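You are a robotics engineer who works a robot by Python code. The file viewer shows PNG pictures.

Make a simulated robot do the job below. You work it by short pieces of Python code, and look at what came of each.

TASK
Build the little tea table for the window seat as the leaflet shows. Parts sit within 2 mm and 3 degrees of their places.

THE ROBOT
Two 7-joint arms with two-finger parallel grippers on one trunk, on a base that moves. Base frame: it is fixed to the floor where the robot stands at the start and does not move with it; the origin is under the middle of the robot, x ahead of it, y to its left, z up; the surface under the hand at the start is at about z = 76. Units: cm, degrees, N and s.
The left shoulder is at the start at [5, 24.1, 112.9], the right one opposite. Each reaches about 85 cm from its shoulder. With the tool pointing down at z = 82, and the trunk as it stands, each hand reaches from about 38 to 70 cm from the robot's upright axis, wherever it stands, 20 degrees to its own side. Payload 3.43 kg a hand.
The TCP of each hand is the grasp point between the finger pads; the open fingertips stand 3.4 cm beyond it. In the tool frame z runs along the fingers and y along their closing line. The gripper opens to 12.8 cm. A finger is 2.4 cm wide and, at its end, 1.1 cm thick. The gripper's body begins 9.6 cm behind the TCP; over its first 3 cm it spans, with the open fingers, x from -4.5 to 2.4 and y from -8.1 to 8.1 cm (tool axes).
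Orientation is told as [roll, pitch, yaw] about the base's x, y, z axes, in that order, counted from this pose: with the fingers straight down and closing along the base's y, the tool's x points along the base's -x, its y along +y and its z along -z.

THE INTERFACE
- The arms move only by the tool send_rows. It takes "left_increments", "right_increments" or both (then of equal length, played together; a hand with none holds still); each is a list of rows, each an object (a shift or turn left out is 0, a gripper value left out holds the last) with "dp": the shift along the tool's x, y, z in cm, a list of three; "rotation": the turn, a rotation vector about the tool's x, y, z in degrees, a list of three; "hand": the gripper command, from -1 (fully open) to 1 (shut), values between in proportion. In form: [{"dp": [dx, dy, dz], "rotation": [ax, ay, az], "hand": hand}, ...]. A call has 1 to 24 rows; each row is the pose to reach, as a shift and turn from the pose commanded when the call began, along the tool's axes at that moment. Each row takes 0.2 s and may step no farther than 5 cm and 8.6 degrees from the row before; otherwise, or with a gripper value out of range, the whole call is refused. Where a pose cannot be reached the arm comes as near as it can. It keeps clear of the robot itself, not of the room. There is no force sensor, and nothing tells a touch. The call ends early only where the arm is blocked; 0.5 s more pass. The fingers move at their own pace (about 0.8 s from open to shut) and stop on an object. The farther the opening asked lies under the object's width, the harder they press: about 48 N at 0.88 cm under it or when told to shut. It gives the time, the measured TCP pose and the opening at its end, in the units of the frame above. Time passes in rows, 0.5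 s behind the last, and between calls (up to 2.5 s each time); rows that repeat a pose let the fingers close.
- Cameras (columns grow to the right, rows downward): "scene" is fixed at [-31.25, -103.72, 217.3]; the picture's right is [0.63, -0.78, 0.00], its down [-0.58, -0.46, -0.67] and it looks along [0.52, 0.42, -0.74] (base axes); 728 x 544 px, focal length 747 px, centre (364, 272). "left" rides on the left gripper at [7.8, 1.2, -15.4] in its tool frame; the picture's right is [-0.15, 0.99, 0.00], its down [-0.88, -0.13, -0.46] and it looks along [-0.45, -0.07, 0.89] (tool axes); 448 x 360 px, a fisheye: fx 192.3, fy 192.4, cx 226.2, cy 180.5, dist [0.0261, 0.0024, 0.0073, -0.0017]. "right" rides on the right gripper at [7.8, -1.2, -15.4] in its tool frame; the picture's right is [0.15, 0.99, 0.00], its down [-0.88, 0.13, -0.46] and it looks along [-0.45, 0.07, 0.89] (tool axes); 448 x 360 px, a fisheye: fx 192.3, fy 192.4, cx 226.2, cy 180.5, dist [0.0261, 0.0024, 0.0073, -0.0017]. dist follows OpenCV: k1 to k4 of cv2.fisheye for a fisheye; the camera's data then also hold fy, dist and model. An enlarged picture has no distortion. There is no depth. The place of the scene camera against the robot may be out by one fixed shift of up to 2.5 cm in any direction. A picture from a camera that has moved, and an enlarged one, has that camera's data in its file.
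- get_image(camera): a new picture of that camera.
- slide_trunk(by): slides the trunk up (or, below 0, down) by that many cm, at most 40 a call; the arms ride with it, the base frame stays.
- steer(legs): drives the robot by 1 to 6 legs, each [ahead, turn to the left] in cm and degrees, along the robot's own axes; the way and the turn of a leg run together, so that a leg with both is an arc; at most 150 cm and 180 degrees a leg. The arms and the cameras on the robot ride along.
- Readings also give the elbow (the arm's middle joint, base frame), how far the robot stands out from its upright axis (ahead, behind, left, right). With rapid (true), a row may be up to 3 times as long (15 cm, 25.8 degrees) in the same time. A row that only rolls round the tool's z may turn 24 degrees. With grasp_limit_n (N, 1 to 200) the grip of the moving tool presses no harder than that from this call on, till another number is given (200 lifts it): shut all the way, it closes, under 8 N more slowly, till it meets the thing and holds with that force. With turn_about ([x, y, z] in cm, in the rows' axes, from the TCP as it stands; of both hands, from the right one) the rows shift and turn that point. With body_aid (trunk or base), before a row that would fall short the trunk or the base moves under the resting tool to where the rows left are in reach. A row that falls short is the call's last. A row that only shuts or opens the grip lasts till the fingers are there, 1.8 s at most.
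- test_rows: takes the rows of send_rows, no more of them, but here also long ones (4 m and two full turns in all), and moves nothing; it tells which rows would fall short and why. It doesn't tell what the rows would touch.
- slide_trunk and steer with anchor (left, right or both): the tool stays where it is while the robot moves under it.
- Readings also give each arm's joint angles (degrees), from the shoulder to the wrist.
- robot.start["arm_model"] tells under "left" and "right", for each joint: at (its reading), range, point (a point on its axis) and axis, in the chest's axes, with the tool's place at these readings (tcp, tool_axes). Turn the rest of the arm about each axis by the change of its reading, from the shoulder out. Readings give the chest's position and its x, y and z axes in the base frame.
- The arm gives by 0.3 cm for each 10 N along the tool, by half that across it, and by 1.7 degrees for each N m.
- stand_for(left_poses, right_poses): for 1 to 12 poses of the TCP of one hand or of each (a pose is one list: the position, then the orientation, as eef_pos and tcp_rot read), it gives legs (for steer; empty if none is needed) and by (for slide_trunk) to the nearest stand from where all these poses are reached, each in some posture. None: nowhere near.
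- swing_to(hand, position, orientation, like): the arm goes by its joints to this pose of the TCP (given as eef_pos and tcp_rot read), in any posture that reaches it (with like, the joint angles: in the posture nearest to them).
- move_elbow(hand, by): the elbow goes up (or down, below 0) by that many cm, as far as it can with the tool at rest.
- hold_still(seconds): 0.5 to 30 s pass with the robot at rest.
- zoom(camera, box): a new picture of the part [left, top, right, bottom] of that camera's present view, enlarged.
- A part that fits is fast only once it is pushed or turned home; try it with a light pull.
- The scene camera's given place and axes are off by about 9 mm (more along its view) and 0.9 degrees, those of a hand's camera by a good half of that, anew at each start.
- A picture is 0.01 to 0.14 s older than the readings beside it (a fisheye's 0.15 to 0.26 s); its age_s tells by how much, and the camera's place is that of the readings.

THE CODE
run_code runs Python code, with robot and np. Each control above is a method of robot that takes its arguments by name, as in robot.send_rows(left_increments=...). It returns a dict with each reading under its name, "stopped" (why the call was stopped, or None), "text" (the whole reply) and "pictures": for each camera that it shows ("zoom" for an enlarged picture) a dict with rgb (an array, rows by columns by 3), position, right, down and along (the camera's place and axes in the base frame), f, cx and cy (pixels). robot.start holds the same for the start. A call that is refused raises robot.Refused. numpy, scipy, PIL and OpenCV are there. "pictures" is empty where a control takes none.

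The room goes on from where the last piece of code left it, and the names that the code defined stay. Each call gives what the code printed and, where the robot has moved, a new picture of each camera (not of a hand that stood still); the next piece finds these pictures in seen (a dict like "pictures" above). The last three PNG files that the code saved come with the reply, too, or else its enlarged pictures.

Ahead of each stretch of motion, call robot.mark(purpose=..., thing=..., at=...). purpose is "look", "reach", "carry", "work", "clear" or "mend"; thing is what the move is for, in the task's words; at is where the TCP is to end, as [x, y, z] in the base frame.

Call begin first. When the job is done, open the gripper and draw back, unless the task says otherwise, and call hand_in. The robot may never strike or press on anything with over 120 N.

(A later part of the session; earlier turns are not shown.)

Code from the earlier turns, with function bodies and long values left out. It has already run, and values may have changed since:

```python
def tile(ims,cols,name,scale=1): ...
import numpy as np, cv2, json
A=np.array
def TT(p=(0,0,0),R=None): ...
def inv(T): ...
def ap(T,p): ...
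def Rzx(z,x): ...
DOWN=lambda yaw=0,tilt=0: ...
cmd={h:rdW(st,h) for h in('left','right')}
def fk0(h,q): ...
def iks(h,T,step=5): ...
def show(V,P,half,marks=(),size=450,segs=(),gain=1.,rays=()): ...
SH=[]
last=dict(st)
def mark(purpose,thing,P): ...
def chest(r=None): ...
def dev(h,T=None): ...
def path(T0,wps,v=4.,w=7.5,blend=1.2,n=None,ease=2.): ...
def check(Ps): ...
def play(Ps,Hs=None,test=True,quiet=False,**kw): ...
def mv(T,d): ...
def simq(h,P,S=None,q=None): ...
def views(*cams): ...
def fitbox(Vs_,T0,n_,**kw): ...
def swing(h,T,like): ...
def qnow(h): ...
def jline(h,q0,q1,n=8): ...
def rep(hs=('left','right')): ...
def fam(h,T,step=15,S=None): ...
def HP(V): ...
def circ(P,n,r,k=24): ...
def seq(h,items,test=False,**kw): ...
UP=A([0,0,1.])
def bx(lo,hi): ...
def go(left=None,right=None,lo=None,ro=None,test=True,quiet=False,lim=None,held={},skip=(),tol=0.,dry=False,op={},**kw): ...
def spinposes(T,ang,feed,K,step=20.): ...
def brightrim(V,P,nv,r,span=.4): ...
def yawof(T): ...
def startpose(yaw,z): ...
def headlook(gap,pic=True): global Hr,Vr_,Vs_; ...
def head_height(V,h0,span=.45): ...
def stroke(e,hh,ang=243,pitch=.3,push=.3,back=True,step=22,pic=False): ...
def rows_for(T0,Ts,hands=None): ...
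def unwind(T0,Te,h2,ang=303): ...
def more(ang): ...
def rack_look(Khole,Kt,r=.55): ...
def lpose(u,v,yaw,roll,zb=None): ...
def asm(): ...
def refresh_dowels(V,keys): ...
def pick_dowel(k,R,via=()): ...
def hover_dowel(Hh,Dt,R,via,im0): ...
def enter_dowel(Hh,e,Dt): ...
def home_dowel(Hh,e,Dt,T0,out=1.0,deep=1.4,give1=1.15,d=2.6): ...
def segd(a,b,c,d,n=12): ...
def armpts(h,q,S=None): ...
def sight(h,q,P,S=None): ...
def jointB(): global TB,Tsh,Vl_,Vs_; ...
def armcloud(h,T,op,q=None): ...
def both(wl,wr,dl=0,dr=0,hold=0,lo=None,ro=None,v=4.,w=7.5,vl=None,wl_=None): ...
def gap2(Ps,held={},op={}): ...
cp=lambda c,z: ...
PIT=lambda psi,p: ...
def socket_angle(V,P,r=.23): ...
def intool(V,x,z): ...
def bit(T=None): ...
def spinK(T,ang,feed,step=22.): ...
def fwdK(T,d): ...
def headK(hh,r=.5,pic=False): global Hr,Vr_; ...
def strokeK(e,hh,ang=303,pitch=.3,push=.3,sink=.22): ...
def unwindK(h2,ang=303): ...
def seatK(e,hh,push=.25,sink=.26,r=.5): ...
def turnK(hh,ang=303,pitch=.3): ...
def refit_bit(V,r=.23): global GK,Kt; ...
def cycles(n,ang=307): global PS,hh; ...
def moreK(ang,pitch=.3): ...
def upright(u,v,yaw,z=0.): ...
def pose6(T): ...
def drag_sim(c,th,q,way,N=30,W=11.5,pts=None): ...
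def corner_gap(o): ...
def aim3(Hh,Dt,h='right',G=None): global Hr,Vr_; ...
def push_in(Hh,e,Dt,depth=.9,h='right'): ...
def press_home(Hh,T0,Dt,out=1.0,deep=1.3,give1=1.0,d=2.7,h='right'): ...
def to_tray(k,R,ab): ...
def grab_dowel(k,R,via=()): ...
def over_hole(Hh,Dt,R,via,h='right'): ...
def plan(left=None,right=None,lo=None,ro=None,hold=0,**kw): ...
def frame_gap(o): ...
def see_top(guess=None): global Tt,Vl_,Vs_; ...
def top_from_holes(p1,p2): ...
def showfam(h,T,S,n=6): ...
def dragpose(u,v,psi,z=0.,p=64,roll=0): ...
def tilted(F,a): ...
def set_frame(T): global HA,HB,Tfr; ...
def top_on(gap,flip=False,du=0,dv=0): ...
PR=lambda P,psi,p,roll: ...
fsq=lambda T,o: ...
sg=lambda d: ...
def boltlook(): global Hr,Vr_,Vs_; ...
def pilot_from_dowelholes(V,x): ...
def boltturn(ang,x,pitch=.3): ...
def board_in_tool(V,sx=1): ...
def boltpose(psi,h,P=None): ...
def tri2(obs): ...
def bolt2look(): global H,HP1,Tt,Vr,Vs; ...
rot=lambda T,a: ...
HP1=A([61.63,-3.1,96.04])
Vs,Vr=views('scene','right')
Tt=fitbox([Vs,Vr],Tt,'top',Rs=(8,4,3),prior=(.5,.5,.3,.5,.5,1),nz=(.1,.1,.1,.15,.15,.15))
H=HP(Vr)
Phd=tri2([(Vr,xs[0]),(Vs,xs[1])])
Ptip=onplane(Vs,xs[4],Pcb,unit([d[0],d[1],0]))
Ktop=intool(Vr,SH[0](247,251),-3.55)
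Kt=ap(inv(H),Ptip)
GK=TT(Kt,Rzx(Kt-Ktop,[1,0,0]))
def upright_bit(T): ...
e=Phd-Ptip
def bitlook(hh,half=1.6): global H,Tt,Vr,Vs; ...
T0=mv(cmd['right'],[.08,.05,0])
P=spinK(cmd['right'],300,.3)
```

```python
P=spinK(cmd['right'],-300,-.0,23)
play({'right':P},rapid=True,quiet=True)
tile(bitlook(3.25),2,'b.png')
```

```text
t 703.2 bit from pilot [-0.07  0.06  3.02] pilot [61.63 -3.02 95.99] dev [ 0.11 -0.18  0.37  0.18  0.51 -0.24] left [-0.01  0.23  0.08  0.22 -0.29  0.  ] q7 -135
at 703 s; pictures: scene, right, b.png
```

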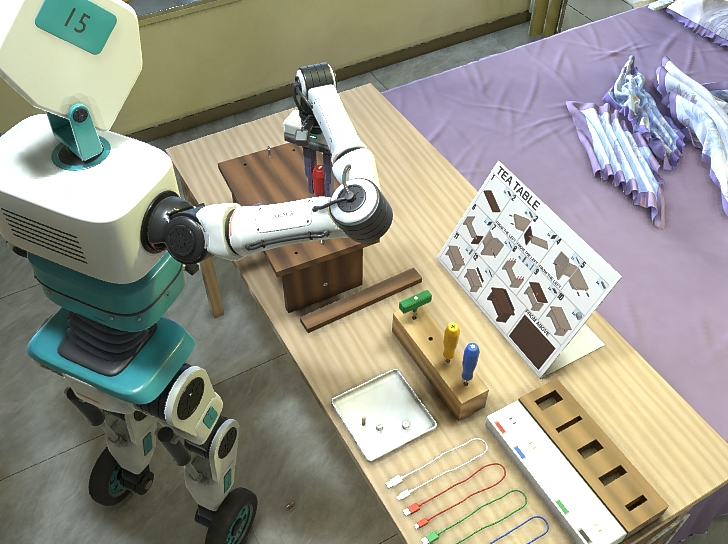

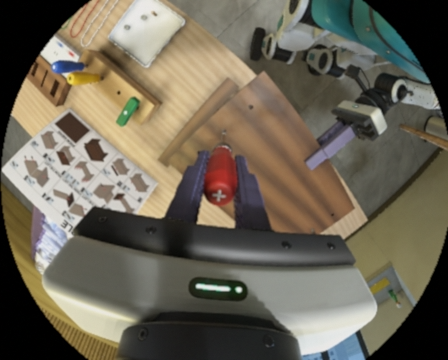

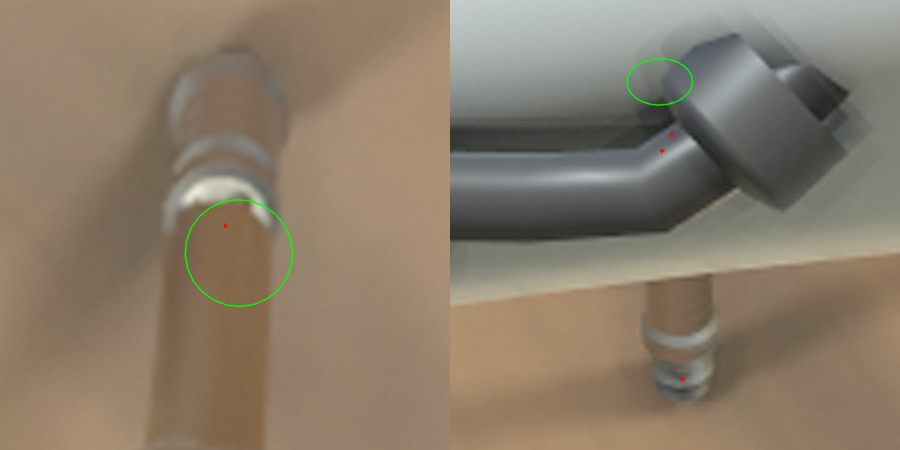

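```python
Bc=bit();Kt=A([.31,.08,15.58]);GK=TT(Kt,Rzx(Kt-Ktop,[1,0,0]));T0=Bc@inv(GK)
def ratchet(T,steps,pitch=.3):
    for a in steps:
        P=spinK(T,a,pitch*a/360 if a>0 else 0,22.5);T=P[-1];play({'right':P+([T] if a==steps[-1] else [])},rapid=True,quiet=True)
ratchet(T0,[290,-290,200])
tile(bitlook(2.84),2,'b.png');rep()
```

```text
t 712.6 bit from pilot [-0.02 -0.06  2.65] pilot [61.6  -3.03 96.02] dev [ 0.04 -0.17  0.45 -0.3   0.13  0.51] left [-0.02  0.22  0.08  0.12 -0.28 -0.1 ] q7 59
L t 712.6 tip [54.93 13.74 95.  ] dev [-0.02  0.22  0.08  0.12 -0.28 -0.1 ] cam  op 1.81 q [10, 16, -75, 111, -66, -40, 167]
R t 712.6 tip [ 61.39  -2.88 110.4 ] dev [ 0.05 -0.18  0.36 -0.16  0.06  0.3 ] cam  op 2.67 q [-14, 120, 30, 118, -57, 88, 59]
at 713 s; pictures: scene, right, b.png
```

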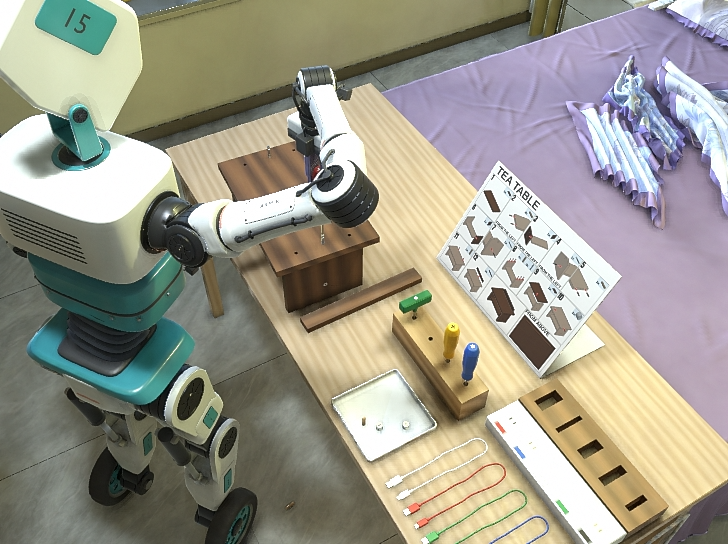

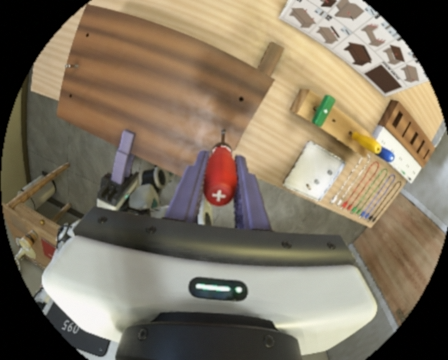

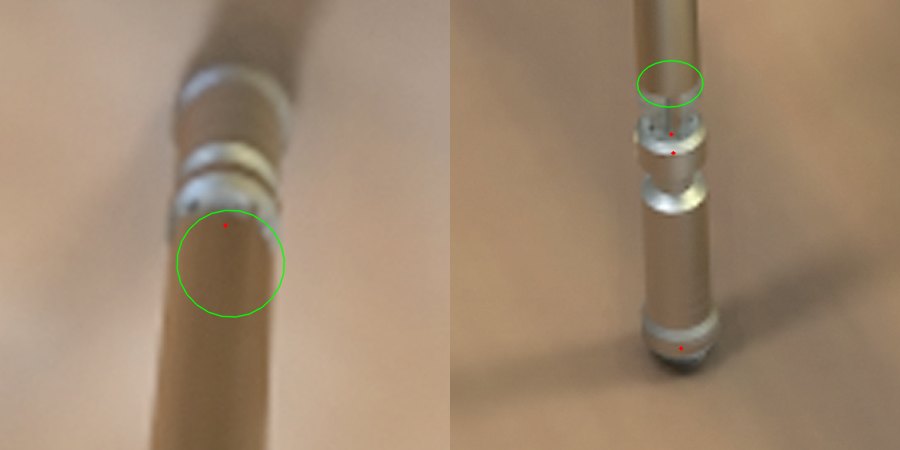

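```python
def collar(hh=.4):
    B=bit(H);P=min([ap(Tt,[s*16.57,0,-.9]) for s in(1,-1)],key=lambda p:np.linalg.norm(p-B[:3,3]))
    return show(Vs,P+[0,0,hh],.9,size=450,segs=circ(P,UP,.35),gain=1.5)
im0=collar()
P=spinK(cmd['right'],100,.08,15);play({'right':P+[P[-1]]},rapid=True,quiet=True)
ims=bitlook(2.78);tile([im0,collar(),ims[1]],3,'b.png');rep()
```

```text
t 714.6 bit from pilot [-0.02 -0.02  2.58] pilot [61.59 -3.04 96.05] dev [ 0.14 -0.16  0.49 -0.27  0.61  1.29] left [-0.02  0.24  0.08  0.12 -0.28  0.  ] q7 149
L t 714.6 tip [54.93 13.74 95.  ] dev [-0.02  0.24  0.08  0.12 -0.28  0.  ] cam  op 1.81 q [10, 16, -75, 111, -67, -40, 168]
R t 714.6 tip [ 61.58  -2.63 110.32] dev [ 0.02 -0.19  0.36 -0.17  0.73  0.6 ] cam  op 2.67 q [-6, 134, 14, 118, -48, 75, 149]
at 715 s; pictures: scene, right, b.png
```

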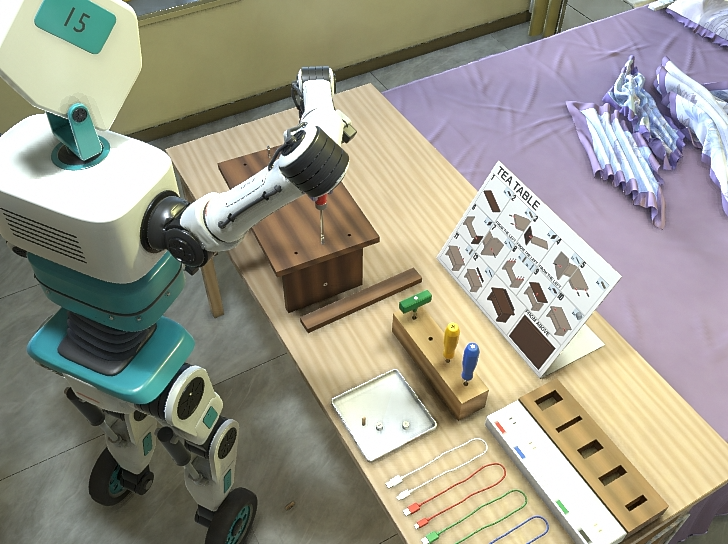

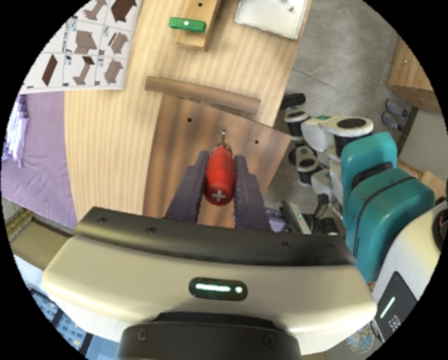

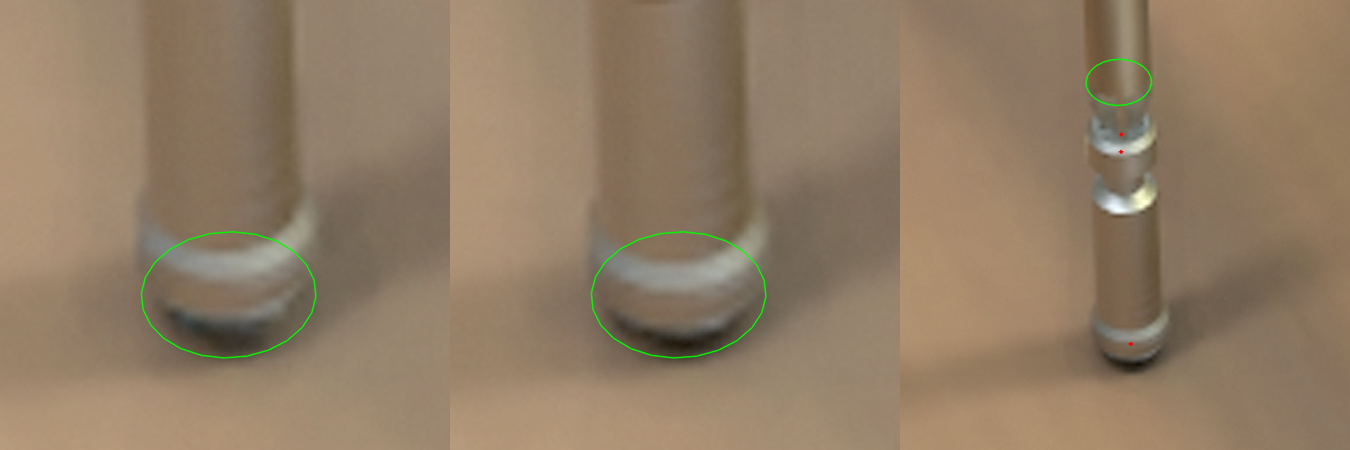

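```python
im0=collar()
P=spinK(cmd['right'],-200,0,22.5);P2=spinK(P[-1],90,.08,15);play({'right':P+P2+[P2[-1]]},rapid=True,quiet=True)
ims=bitlook(2.73);tile([im0,collar(),ims[1]],3,'b.png');rep()
```

```text
t 718.7 bit from pilot [-0.03 -0.06  2.52] pilot [61.65 -2.99 95.99] dev [ 0.13 -0.16  0.44 -0.2   0.35  0.31] left [-0.    0.24  0.08  0.12 -0.28  0.  ] q7 49
L t 718.7 tip [54.93 13.74 95.  ] dev [-0.    0.24  0.08  0.12 -0.28  0.  ] cam  op 1.81 q [10, 16, -75, 111, -66, -40, 167]
R t 718.7 tip [ 61.4   -2.91 110.24] dev [-0.01 -0.08  0.33 -0.16  0.25  0.4 ] cam  op 2.67 q [-16, 119, 32, 118, -58, 89, 49]
at 719 s; pictures: scene, right, b.png
```

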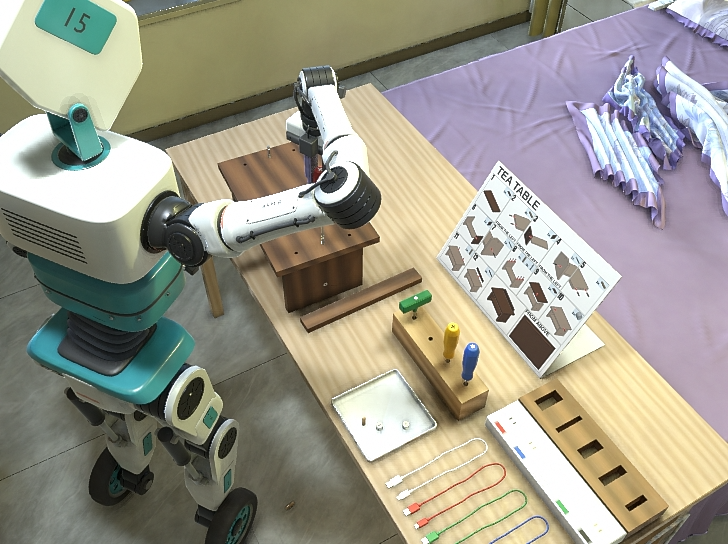

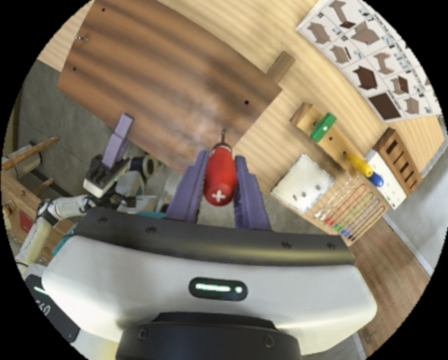

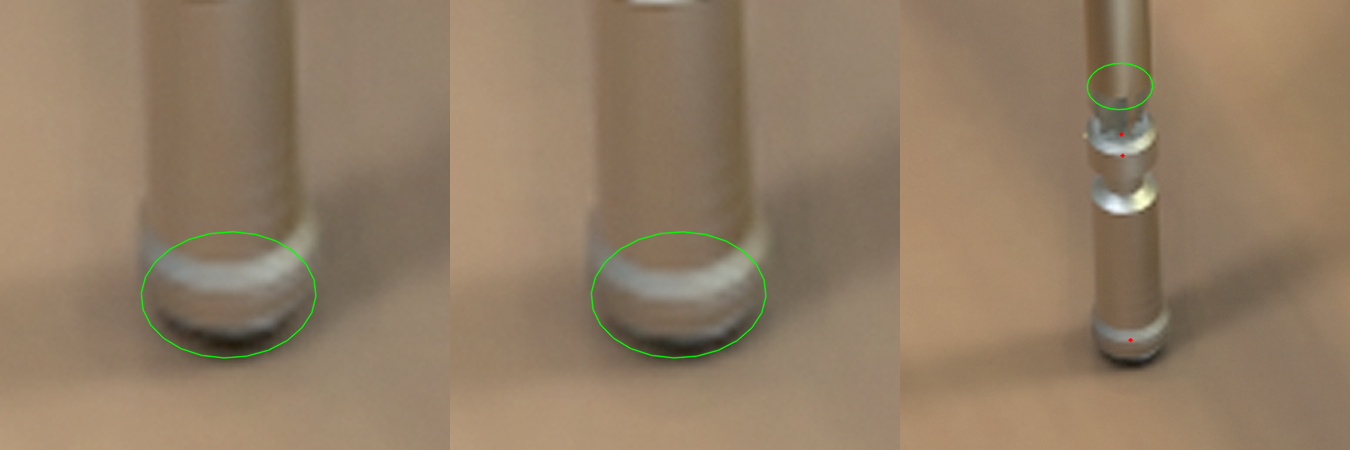

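```python
ims0=[collar()]
for a in(55,50):
    P=spinK(cmd['right'],a,.04,14);play({'right':P+[P[-1]]},rapid=True,quiet=True)
    ims=bitlook(2.68);ims0.append(collar());print(dev('right'))
    if dev('right')[5]>1.5:break
tile(ims0+[ims[1]],4,'b.png')
```

```text
t 720.0 bit from pilot [-0.08  0.09  2.38] pilot [61.63 -3.02 96.03] dev [ 0.   -0.06  0.38 -0.16  0.12  0.94] left [-0.01  0.23  0.08  0.12 -0.28  0.  ] q7 101
[ 0.06 -0.02  0.41 -0.15  0.43  0.6 ]
t 721.6 bit from pilot [-0.02 -0.01  2.43] pilot [61.66 -3.03 96.02] dev [ 0.21 -0.21  0.47  0.03  0.58  0.69] left [ 0.02  0.22  0.08  0.12 -0.28  0.  ] q7 146
[ 0.09 -0.07  0.34 -0.13  0.73  0.5 ]
at 722 s; pictures: scene, right, b.png
```

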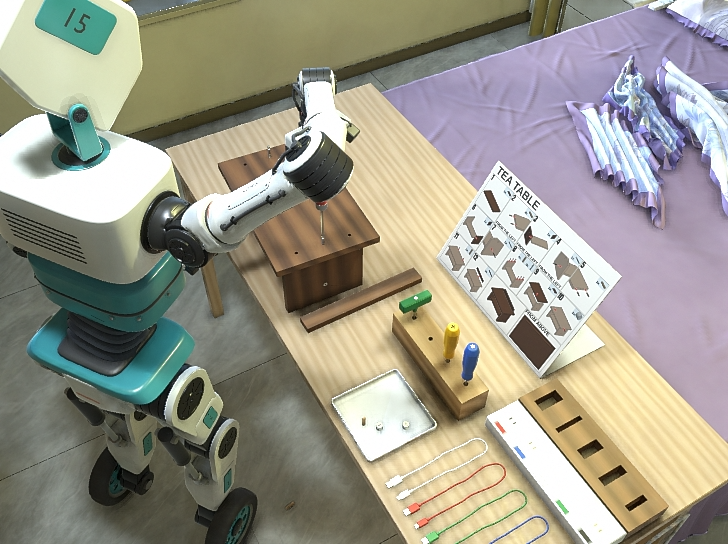

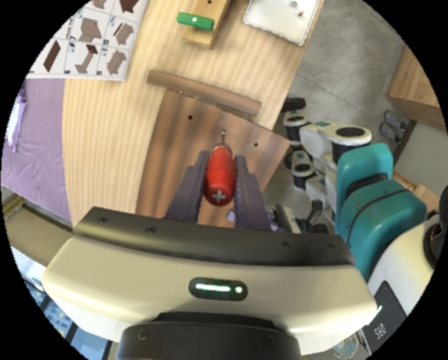

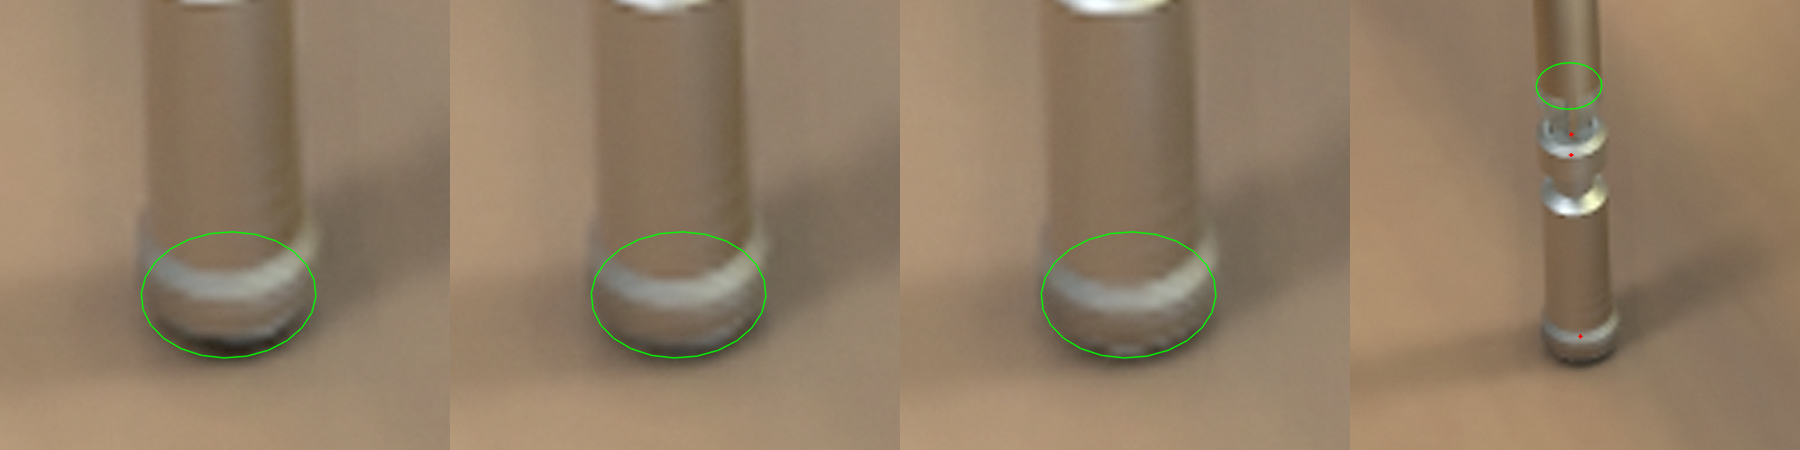

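```python
ims0=[collar()]
P=spinK(cmd['right'],-150,0,22.5);pre=P
for a in(35,25,25):
    P=spinK(pre[-1] if pre else cmd['right'],a,.02,12);play({'right':pre+P+[P[-1]]},rapid=True,quiet=True);pre=[]
    ims=bitlook(2.66);ims0.append(collar());print(dev('right'),last['right_opening'])
    if dev('right')[5]>1.2 or last['right_opening']>2.75:break
tile(ims0+[ims[1]],5,'b.png')
```

```text
t 724.7 bit from pilot [ 0.   -0.07  2.39] pilot [61.68 -2.99 96.  ] dev [ 0.1  -0.16  0.43 -0.27  0.05  0.27] left [ 0.01  0.22  0.08  0.12 -0.28  0.  ] q7 40
[-0.06 -0.11  0.41 -0.23  0.08  0.3 ] 2.67
t 725.8 bit from pilot [-0.13 -0.07  2.44] pilot [61.69 -2.98 96.  ] dev [-0.1  -0.17  0.49 -0.22 -0.29  0.92] left [ 0.01  0.22  0.08  0.12 -0.28  0.  ] q7 64
[-0.08 -0.1   0.4  -0.24 -0.04  0.6 ] 2.67
t 726.9 bit from pilot [-0.04 -0.03  2.39] pilot [61.69 -2.98 95.99] dev [ 0.11 -0.16  0.45 -0.09  0.17  0.66] left [ 0.01  0.22  0.08  0.12 -0.28  0.  ] q7 87
[ 0.12 -0.06  0.35 -0.08  0.23  0.4 ] 2.67
at 727 s; pictures: scene, right
```

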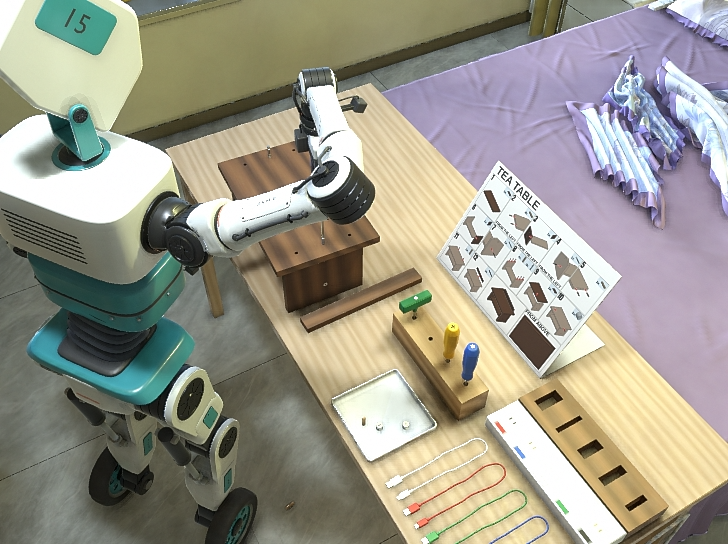

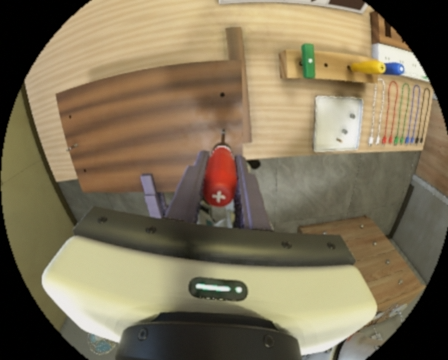

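```python
B=bit(H);P=ap(Tt,[-16.57,0,-.9])
tile(ims0+[ims[1],show(Vs,P+[0,0,2.8],.9,size=450,gain=1.2)],3,'b.png')
```

```text
at 727 s; pictures: b.png
```

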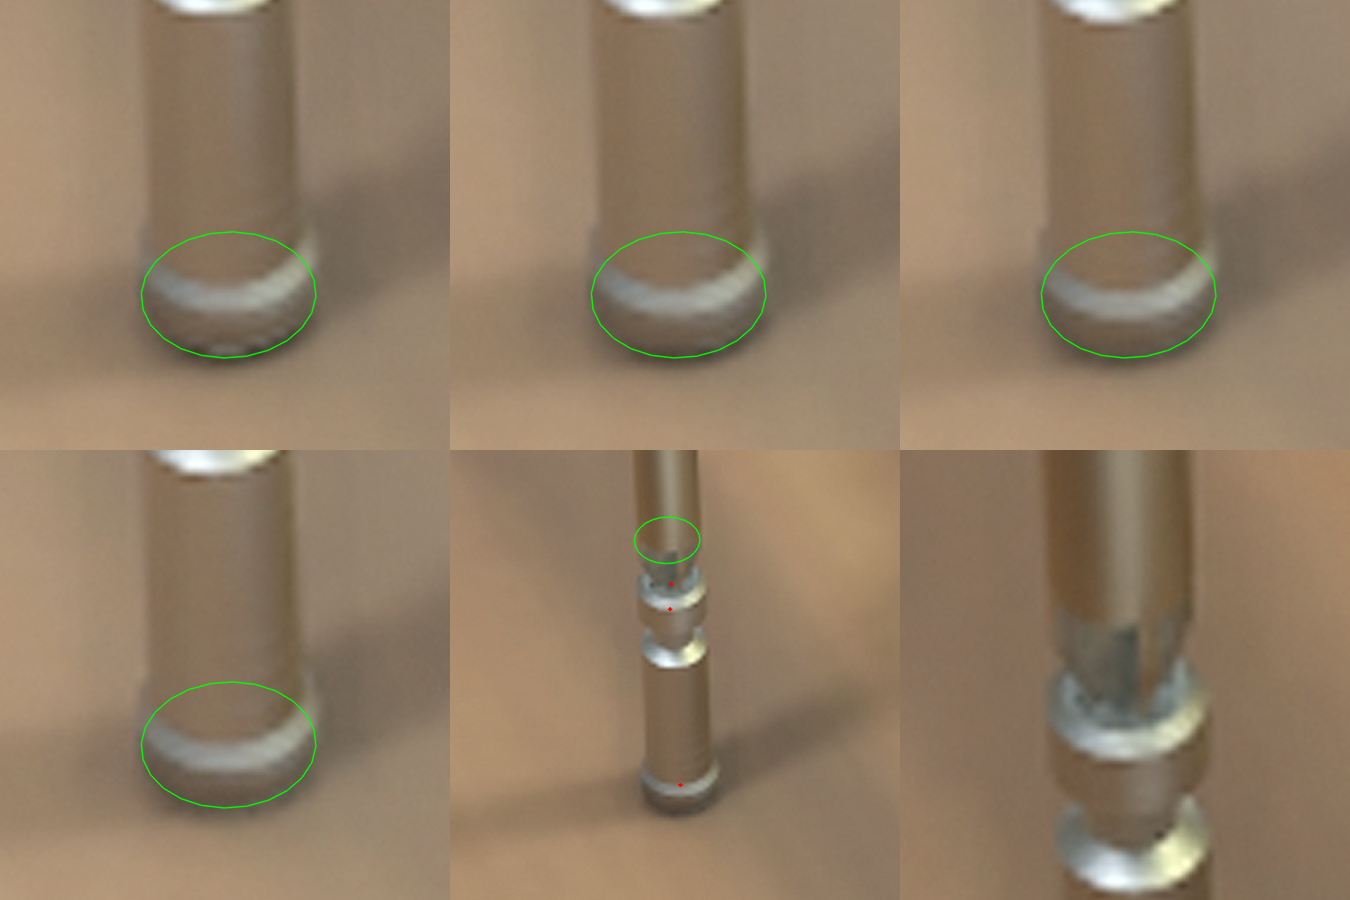

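```python
ims0=[collar()]
for a in(25,25,25):
    P=spinK(cmd['right'],a,.02,12);play({'right':P+[P[-1]]},rapid=True,quiet=True)
    ims=bitlook(2.62);ims0.append(collar());print(dev('right'),last['right_opening'])
    if dev('right')[5]>1.0 or last['right_opening']>2.72:break
P=ap(Tt,[-16.57,0,-.9]);tile(ims0+[ims[1],show(Vs,P+[0,0,2.8],.9,size=450,gain=1.2)],3,'b.png')
```

```text
t 728.5 bit from pilot [-0.05 -0.04  2.39] pilot [61.68 -2.96 95.99] dev [ 0.08 -0.19  0.48  0.08  0.15  0.4 ] left [ 0.02  0.22  0.08  0.12 -0.28 -0.1 ] q7 110
[ 0.08 -0.08  0.35  0.08  0.32  0.4 ] 2.67
t 729.6 bit from pilot [-0.11 -0.    2.32] pilot [61.66 -3.03 96.06] dev [ 0.   -0.15  0.5  -0.18  0.16  1.12] left [ 0.02  0.22  0.08  0.12 -0.28  0.  ] q7 133
[ 0.04 -0.14  0.48 -0.19  0.17  0.7 ] 2.67
t 730.7 bit from pilot [-0.01 -0.04  2.33] pilot [61.67 -3.03 96.05] dev [ 0.07 -0.23  0.52 -0.    0.    0.78] left [ 0.02  0.22  0.08  0.12 -0.28  0.  ] q7 155
[-0.   -0.15  0.51 -0.    0.04  0.89] 2.67
at 731 s; pictures: scene, right, b.png
```

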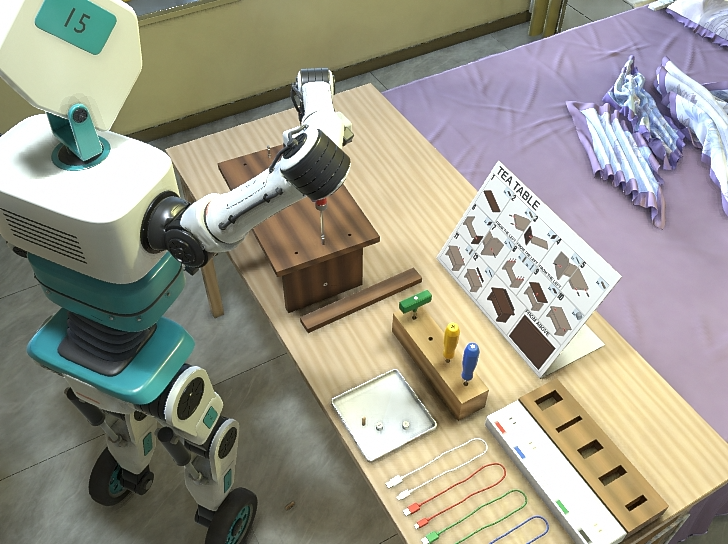

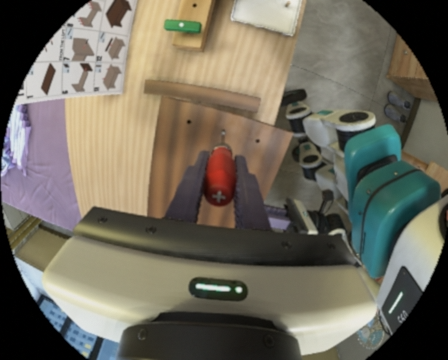

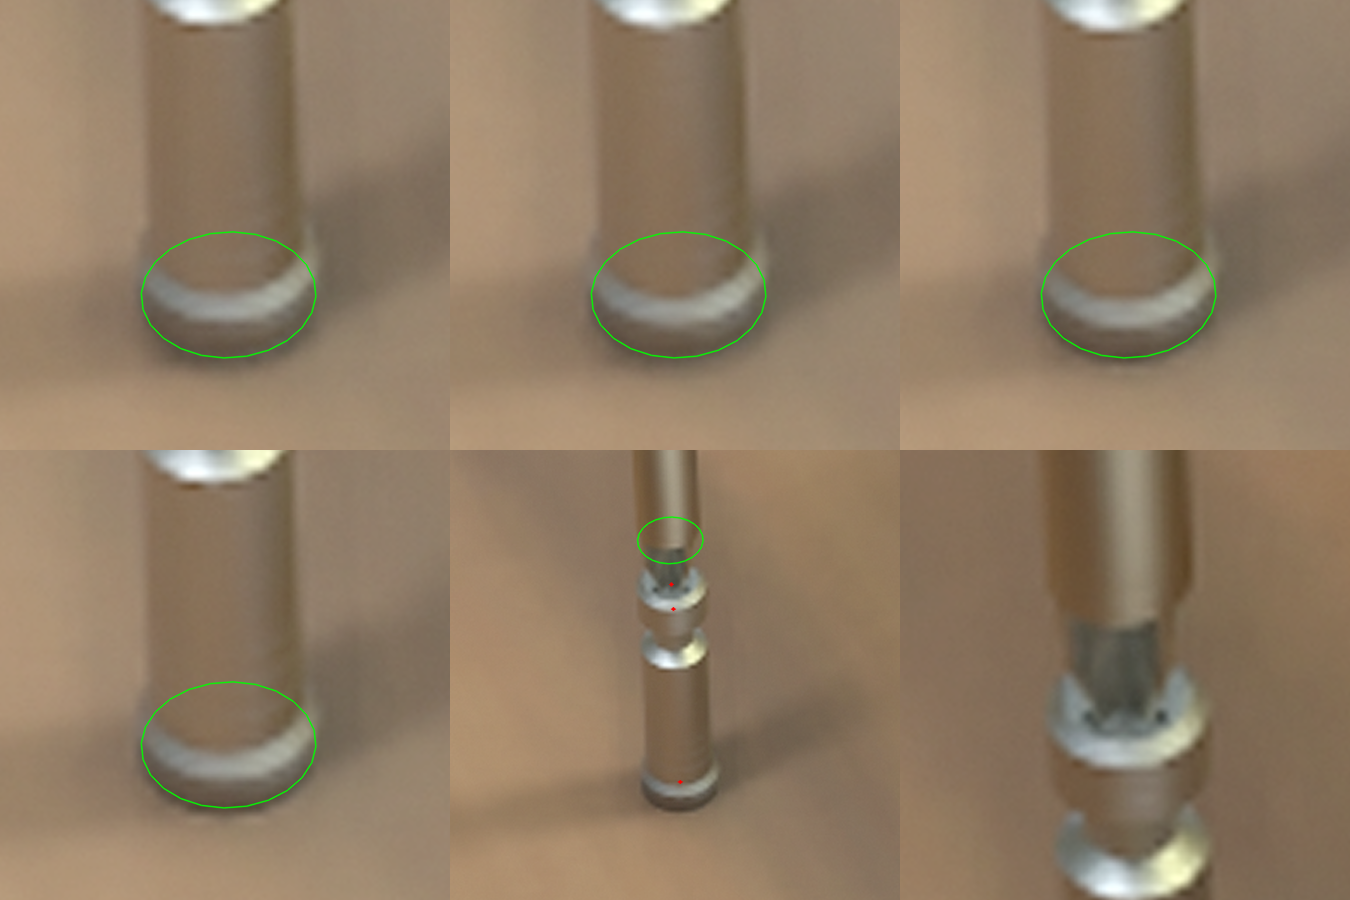

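```python
ims0=[collar()]
P=spinK(cmd['right'],12,.0,6);play({'right':P+[P[-1]]},quiet=True)
ims=bitlook(2.6);ims0.append(collar());print(dev('right'),last['right_opening'])
P=ap(Tt,[-16.57,0,-.9]);tile(ims0+[show(Vs,P+[0,0,2.8],.9,size=450,gain=1.2)],3,'b.png')
```

```text
t 731.9 bit from pilot [-0.08  0.    2.44] pilot [61.68 -2.99 96.01] dev [-0.02 -0.13  0.59 -0.08 -0.11  0.72] left [ 0.01  0.22  0.08  0.12 -0.28 -0.1 ] q7 166
[-0.11 -0.1   0.48 -0.13 -0.14  0.79] 2.67
at 732 s; pictures: scene, right, b.png
```

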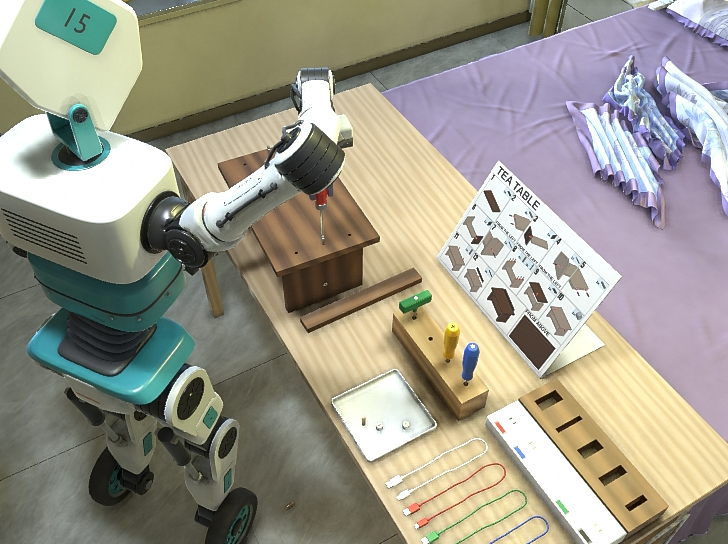

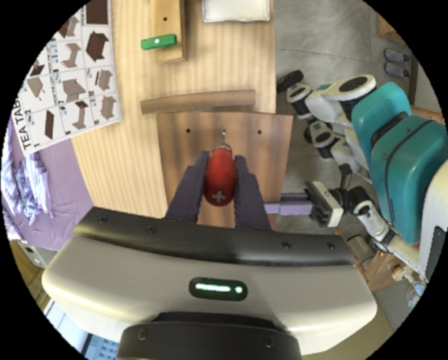

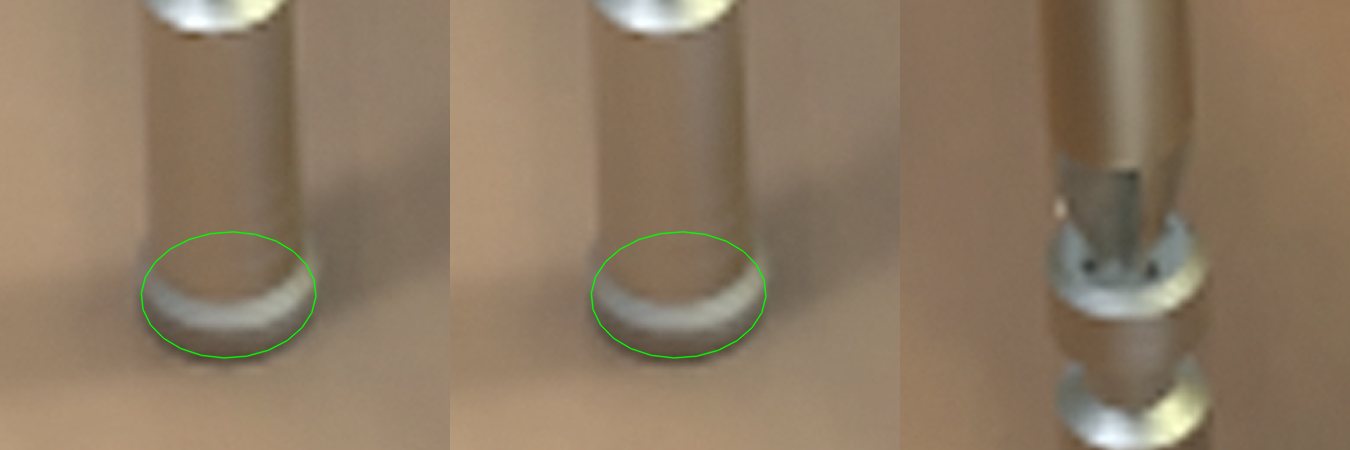

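```python
HP2=ap(Tt,[16.57,0,-.9]);print(HP2)
HP2=A([64.17,29.97,96.03])
def bitpose(P,yaw): return TT(P,DOWN(yaw))@inv(GK)
y0=yawof(cmd['right']);print(y0)
y0=y0-360
Tl=fwdK(cmd['right'],-.6)
P1=[Tl,fwdK(Tl,-1.)]
T2=bitpose(HP2+[0,0,3.44+.9],45)
Wp=[bitpose(HP1+(HP2-HP1)*s+[0,0,h],y0+(45-y0)*t) for s,h,t in((.1,5.5,.12),(.35,6,.38),(.65,6,.66),(.95,5.5,.93))]+[(T2,1.)]
Pn=P1+path(P1[-1],Wp,v=3,w=20)+[T2]*2
print(len(Pn),check({'right':Pn}));Q=simq('right',Pn);print(np.round(Q[::2,:7]).astype(int),sight('right',Q[-1],HP2+[0,0,3]))
```

```text
[64.05 30.06 96.01]
78.00541248134321
24 ['right hand would fall short: row 14, 15, 16, 17, 18, 19, 20, 21, 22, 23, 24 (row 14: joint 1, 2 at its end (1 is at the shoulder); short by 0.4 cm and 3.0 degrees; another posture of the arm reaches the last pose; with body_aid the robot looks for a place from which the rows are in reach)']
[[  -4  137   11  118  -45   72  165]
 [  -4  138   12  117  -44   74  160]
 [ -14  132   29  113  -49   83  135]
 [ -26  131   44  108  -52   87  102]
 [ -45  131   66  103  -59   95   71]
 [ -52  138   73   96  -61   97   35]
 [ -58  145   78   88  -64   99   -3]
 [ 118   28  -98   80  -67  100  -41]
 [ 117   20  -99   69  -67   99  -82]
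 [ 115   12 -101   58  -67   99 -121]
 [ 113    9  -99   54  -69   99 -143]
 [ 113    8  -99   53  -69   99 -145]] -4.070506125295914
at 732 s; pictures: scene
```

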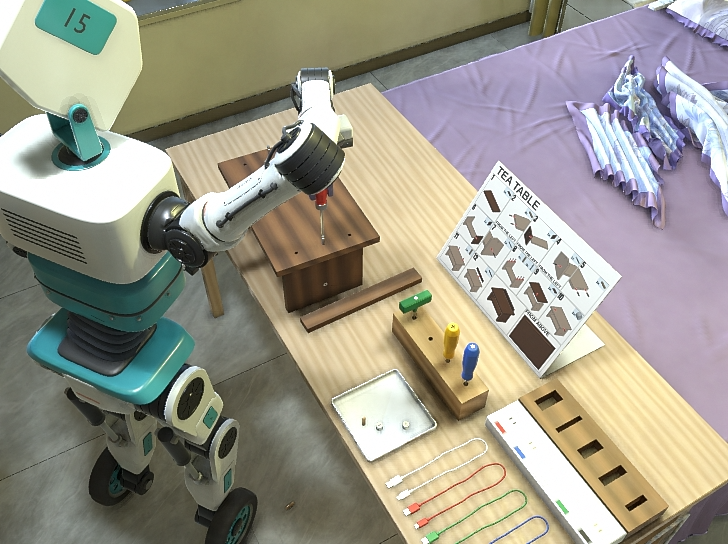

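```python
q0=qnow('right')
for q1 in ([113,9,-99,54,-69,99,-145],[125,40,-110,100,-60,98,-145]):
    print(q1);jline('right',q0,A(q1,float),9)
print(fam('right',TT(HP1+[0,0,19+3],DOWN(80)),10).round(0).astype(int)[:,:] if True else '')
```

```text
[113, 9, -99, 54, -69, 99, -145]
  tip [ 61.6  -2.7 110.3] dir [ 0.01  0.   -1.  ] elbow [ 47. -28. 145.] wrist [ 61.  -3. 137.]
  tip [ 66.7  -5.9 111.7] dir [-0.    0.26 -0.97] elbow [ 47. -36. 138.] wrist [ 67. -13. 138.]
  tip [ 69.7  -6.6 109.6] dir [-0.06  0.47 -0.88] elbow [ 49. -38. 129.] wrist [ 71. -19. 133.]
  tip [ 71.   -2.7 106.2] dir [-0.17  0.61 -0.78] elbow [ 52. -37. 122.] wrist [ 76. -19. 127.]
  tip [ 70.6   4.8 103.8] dir [-0.32  0.64 -0.7 ] elbow [ 57. -31. 117.] wrist [ 79. -12. 123.]
  tip [ 68.4  13.7 103.3] dir [-0.45  0.55 -0.7 ] elbow [ 61. -23. 117.] wrist [ 80.  -1. 122.]
  tip [ 65.6  21.3 104.6] dir [-0.47  0.38 -0.8 ] elbow [ 63. -14. 120.] wrist [ 78.  11. 126.]
  tip [ 63.9  26.6 107.3] dir [-0.32  0.18 -0.93] elbow [ 62.  -6. 127.] wrist [ 72.  22. 132.]
  tip [ 64.3  29.7 112.7] dir [ 0.01  0.   -1.  ] elbow [ 57.   1. 134.] wrist [ 64.  30. 140.]
[125, 40, -110, 100, -60, 98, -145]
  tip [ 61.6  -2.7 110.3] dir [ 0.01  0.   -1.  ] elbow [ 47. -28. 145.] wrist [ 61.  -3. 137.]
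  tip [ 63.5  -6.4 111. ] dir [-0.02  0.18 -0.98] elbow [ 46. -35. 139.] wrist [ 64. -11. 137.]
  tip [ 63.7  -7.1 109.5] dir [-0.1   0.36 -0.93] elbow [ 46. -39. 133.] wrist [ 66. -17. 135.]
  tip [ 62.8  -4.4 107.5] dir [-0.21  0.47 -0.86] elbow [ 48. -39. 126.] wrist [ 68. -17. 131.]
  tip [ 61.2   0.3 106.4] dir [-0.33  0.5  -0.8 ] elbow [ 52. -37. 122.] wrist [ 70. -13. 128.]
  tip [ 59.    5.2 106.2] dir [-0.43  0.42 -0.8 ] elbow [ 57. -32. 121.] wrist [ 71.  -6. 128.]
  tip [ 57.3   8.8 106.6] dir [-0.43  0.26 -0.86] elbow [ 60. -26. 123.] wrist [ 69.   2. 130.]
  tip [ 57.2  10.3 107.5] dir [-0.31  0.06 -0.95] elbow [ 61. -21. 129.] wrist [ 66.   9. 133.]
  tip [ 59.7   9.7 110. ] dir [-0.06 -0.15 -0.99] elbow [ 60. -16. 136.] wrist [ 61.  14. 137.]
[[ 160   63 -135  114  122  -98   -4   12  -51   14   10]
 [ 143   68 -115  114  118 -106    1   14  -52   10    9]
 [ 121   70  -88  114  114 -113    5   16  -52    7    2]
 [   1  147    6  114  146  -74  -27    7  -41   26    0]
 [  -1  139   12  114  139  -79  -20    7  -44   24    8]
 [  -4  131   20  114  133  -85  -14    8  -47   21   16]
 [ -10  123   31  114  127  -91   -9   10  -49   17   24]
 [ -20  117   45  114  122  -98   -4   12  -51   14   17]
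 [ -37  112   65  114  118 -106    1   14  -52   10    9]
 [ -59  110   92  114  114 -113    5   16  -52    7    2]
 [   1  147    6  114  -34   74  153    7  -41   26    0]
 [  -1  139   12  114  -41   79  160    7  -44   24    8]
 [  -4  131   20  114  -47   85  166    8  -47   21    6]
 [ -10  123   31  114  -53   91  171   10  -49   17    1]]
at 732 s; pictures: none, as the robot has not moved
```

```python
S=chest()
Ta=bitpose(A([61.7,-2.5,106.5]),78)
Pn=[Tl]+path(Tl,[Ta]);print(check({'right':Pn}));qa=simq('right',Pn)[-1];print(qa.round())
for P in([63,15,106],[63.5,22,106],[64,26,105.5]):
    Tb_=bitpose(A(P,float),45);Q=iks('right',inv(S)@Tb_,2);Q=Q[(Q[:,1]<90)&(Q[:,5]>0)];k=Q[:,10].argmax();print(P,Q[k].round())
    z=[ap(S@fk0('right',qa[:7]+s*(Q[k,:7]-qa[:7]))[0],[[0,0,0],Kt]) for s in np.linspace(0,1,9)];print(np.round(A(z)[:,0,2],1),np.round(A(z)[:,1],0).tolist())
```

```text
['every row is in reach']
[ -1. 141.  16. 108. -38.  85. 161.   7. -43.  24.   6.]
[63, 15, 106] [ 141.   30. -124.   85.  -48.   91. -147.   23.  -38.   21.   23.]
[122.1 122.6 120.  116.8 115.2 115.3 116.2 117.8 121.6] [[62.0, -2.0, 106.0], [64.0, -4.0, 108.0], [65.0, -3.0, 106.0], [64.0, 3.0, 105.0], [61.0, 10.0, 105.0], [57.0, 16.0, 105.0], [54.0, 19.0, 104.0], [56.0, 18.0, 103.0], [63.0, 15.0, 106.0]]
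[63.5, 22, 106] [ 134.   17. -123.   70.  -46.   92. -149.   27.  -32.   20.   23.]
[122.1 122.6 119.6 115.8 113.8 113.9 115.  116.9 121.6] [[62.0, -2.0, 106.0], [65.0, -4.0, 108.0], [66.0, -2.0, 107.0], [65.0, 5.0, 105.0], [62.0, 13.0, 105.0], [58.0, 20.0, 105.0], [54.0, 23.0, 104.0], [56.0, 24.0, 103.0], [63.0, 22.0, 106.0]]
[64, 26, 105.5] [ 129.   11. -120.   59.  -48.   94. -151.   30.  -28.   19.   21.]
[122.1 122.7 119.2 114.8 112.2 112.  113.2 115.7 121.1] [[62.0, -2.0, 106.0], [66.0, -4.0, 108.0], [67.0, -2.0, 106.0], [67.0, 5.0, 104.0], [64.0, 13.0, 104.0], [59.0, 21.0, 103.0], [56.0, 25.0, 102.0], [57.0, 27.0, 102.0], [64.0, 26.0, 105.0]]
at 732 s; pictures: scene
```

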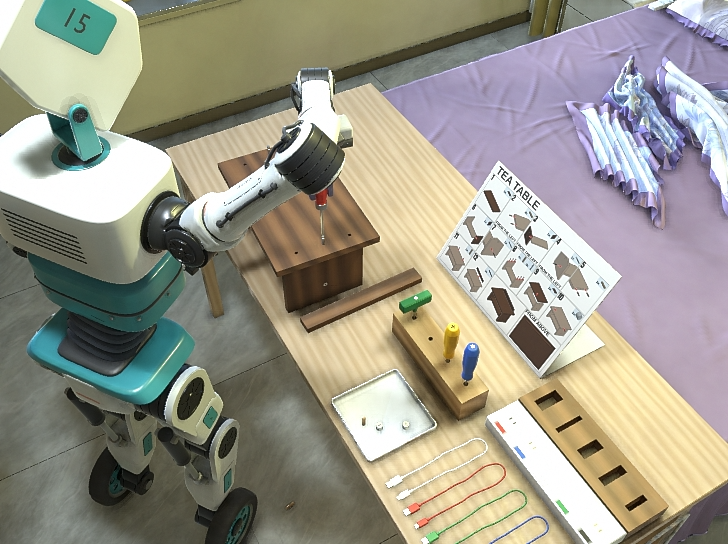

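```python
T2=bitpose(HP2+[0,0,3.44+.9],45);mark('carry','cross screwdriver',T2)
play({'right':Pn},quiet=True)
swing('right',bitpose(A([63.5,22,106.]),45),[134,17,-123,70,-46,92,-149])
go(right=[mv(T2,[0,-.7,2.]),(T2,1.2)],hold=3,held={'right':[Kt]})
tile(bitlook(3.44),2,'b.png')
```

```text
Traceback (most recent call last):
  File "code251", line 3, in <module>
    swing('right',bitpose(A([63.5,22,106.]),45),[134,17,-123,70,-46,92,-149])
    ~~~~~^^^^^^^^^^^^^^^^^^^^^^^^^^^^^^^^^^^^^^^^^^^^^^^^^^^^^^^^^^^^^^^^^^^^
Refused: it found no way there; nothing moved
at 734 s; pictures: scene, right
```

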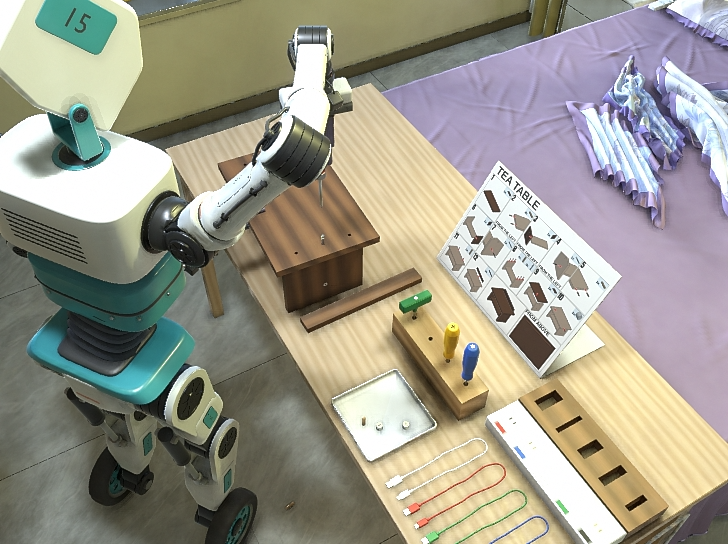

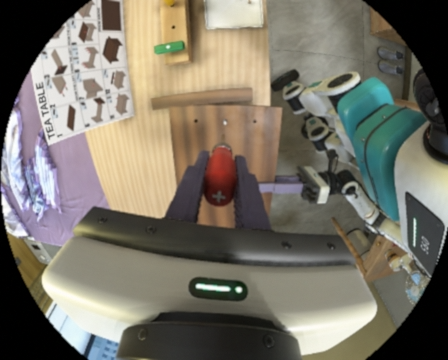

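```python
rep(['right']);qa=qnow('right');S=chest();res=[]
for v in(8,14,20,26):
  for zt in(101.5,102.5,104,106):
    Tb_=bitpose(A([62+.07*v,v,zt]),45);Q=iks('right',inv(S)@Tb_,6);Q=Q[(Q[:,1]<90)&(Q[:,5]>0)&(Q[:,10]>8)]
    for q in Q:
        z=A([ap(S@fk0('right',qa+s*(q[:7]-qa))[0],[[0,0,0],Kt]) for s in np.linspace(0,1,17)])
        dip=min(z[0,0,2],z[-1,0,2])-z[:,0,2].min();res.append((dip,z[:,1,2].min(),v,zt,q))
for r in sorted([r for r in res if r[0]<4.3],key=lambda r:-r[1]-.1*r[2])[:14]:print(round(r[0],1),round(r[1],1),r[2],r[3],r[4].round())
```

```text
R t 733.7 tip [ 61.75  -2.3  118.68] dev [ 0.17 -0.02  0.03 -0.07  0.16  0.  ] cam  op 2.67 q [-1, 139, 18, 108, -39, 85, 162]
4.2 100.7 14 102.5 [ 137.   34. -122.   92.  -53.   88. -144.   24.  -40.   19.   25.]
4.1 100.6 14 102.5 [ 141.   32. -128.   92.  -49.   85. -146.   23.  -39.   20.   19.]
3.9 100.4 14 102.5 [ 145.   29. -134.   92.  -45.   82. -149.   22.  -38.   22.   13.]
4.0 100.8 8 102.5 [ 137.   47. -117.  102.  -58.   94. -141.   21.  -45.   16.   21.]
4.1 100.8 8 102.5 [ 131.   48. -108.  102.  -62.   98. -139.   22.  -46.   14.   17.]
3.9 100.8 8 102.5 [ 143.   44. -125.  102.  -55.   90. -144.   20.  -45.   18.   22.]
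3.8 100.7 8 102.5 [ 148.   41. -132.  102.  -51.   86. -147.   19.  -43.   20.   15.]
4.1 100.6 8 102.5 [ 124.   49.  -99.  102.  -65.  102. -137.   23.  -46.   12.   13.]
3.9 100.0 14 101.5 [ 132.   37. -115.   93.  -58.   91. -141.   25.  -41.   17.   24.]
3.7 99.9 14 101.5 [ 136.   35. -122.   93.  -54.   87. -143.   24.  -40.   18.   25.]
4.1 99.9 14 101.5 [ 127.   38. -108.   93.  -62.   94. -138.   26.  -42.   15.   21.]
4.1 99.3 20 101.5 [ 138.   20. -132.   81.  -43.   81. -150.   26.  -33.   21.   15.]
3.6 100.5 8 102.5 [ 152.   38. -138.  102.  -47.   82. -150.   18.  -42.   22.    9.]
3.5 99.8 14 101.5 [ 140.   32. -128.   93.  -50.   83. -146.   23.  -39.   20.   19.]
at 734 s; pictures: none, as the robot has not moved
```

```python
swing('right',bitpose(A([63,14,102.5]),45),[137,34,-122,92,-53,88,-144])
go(right=[mv(T2,[0,-2,1.8]),(T2,1.2)],hold=3,held={'right':[Kt]})
tile(bitlook(3.44),2,'b.png')
```

```text
Traceback (most recent call last):
  File "code253", line 1, in <module>
    swing('right',bitpose(A([63,14,102.5]),45),[137,34,-122,92,-53,88,-144])
    ~~~~~^^^^^^^^^^^^^^^^^^^^^^^^^^^^^^^^^^^^^^^^^^^^^^^^^^^^^^^^^^^^^^^^^^^
Refused: it found no way there; nothing moved
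at 734 s; pictures: scene
```

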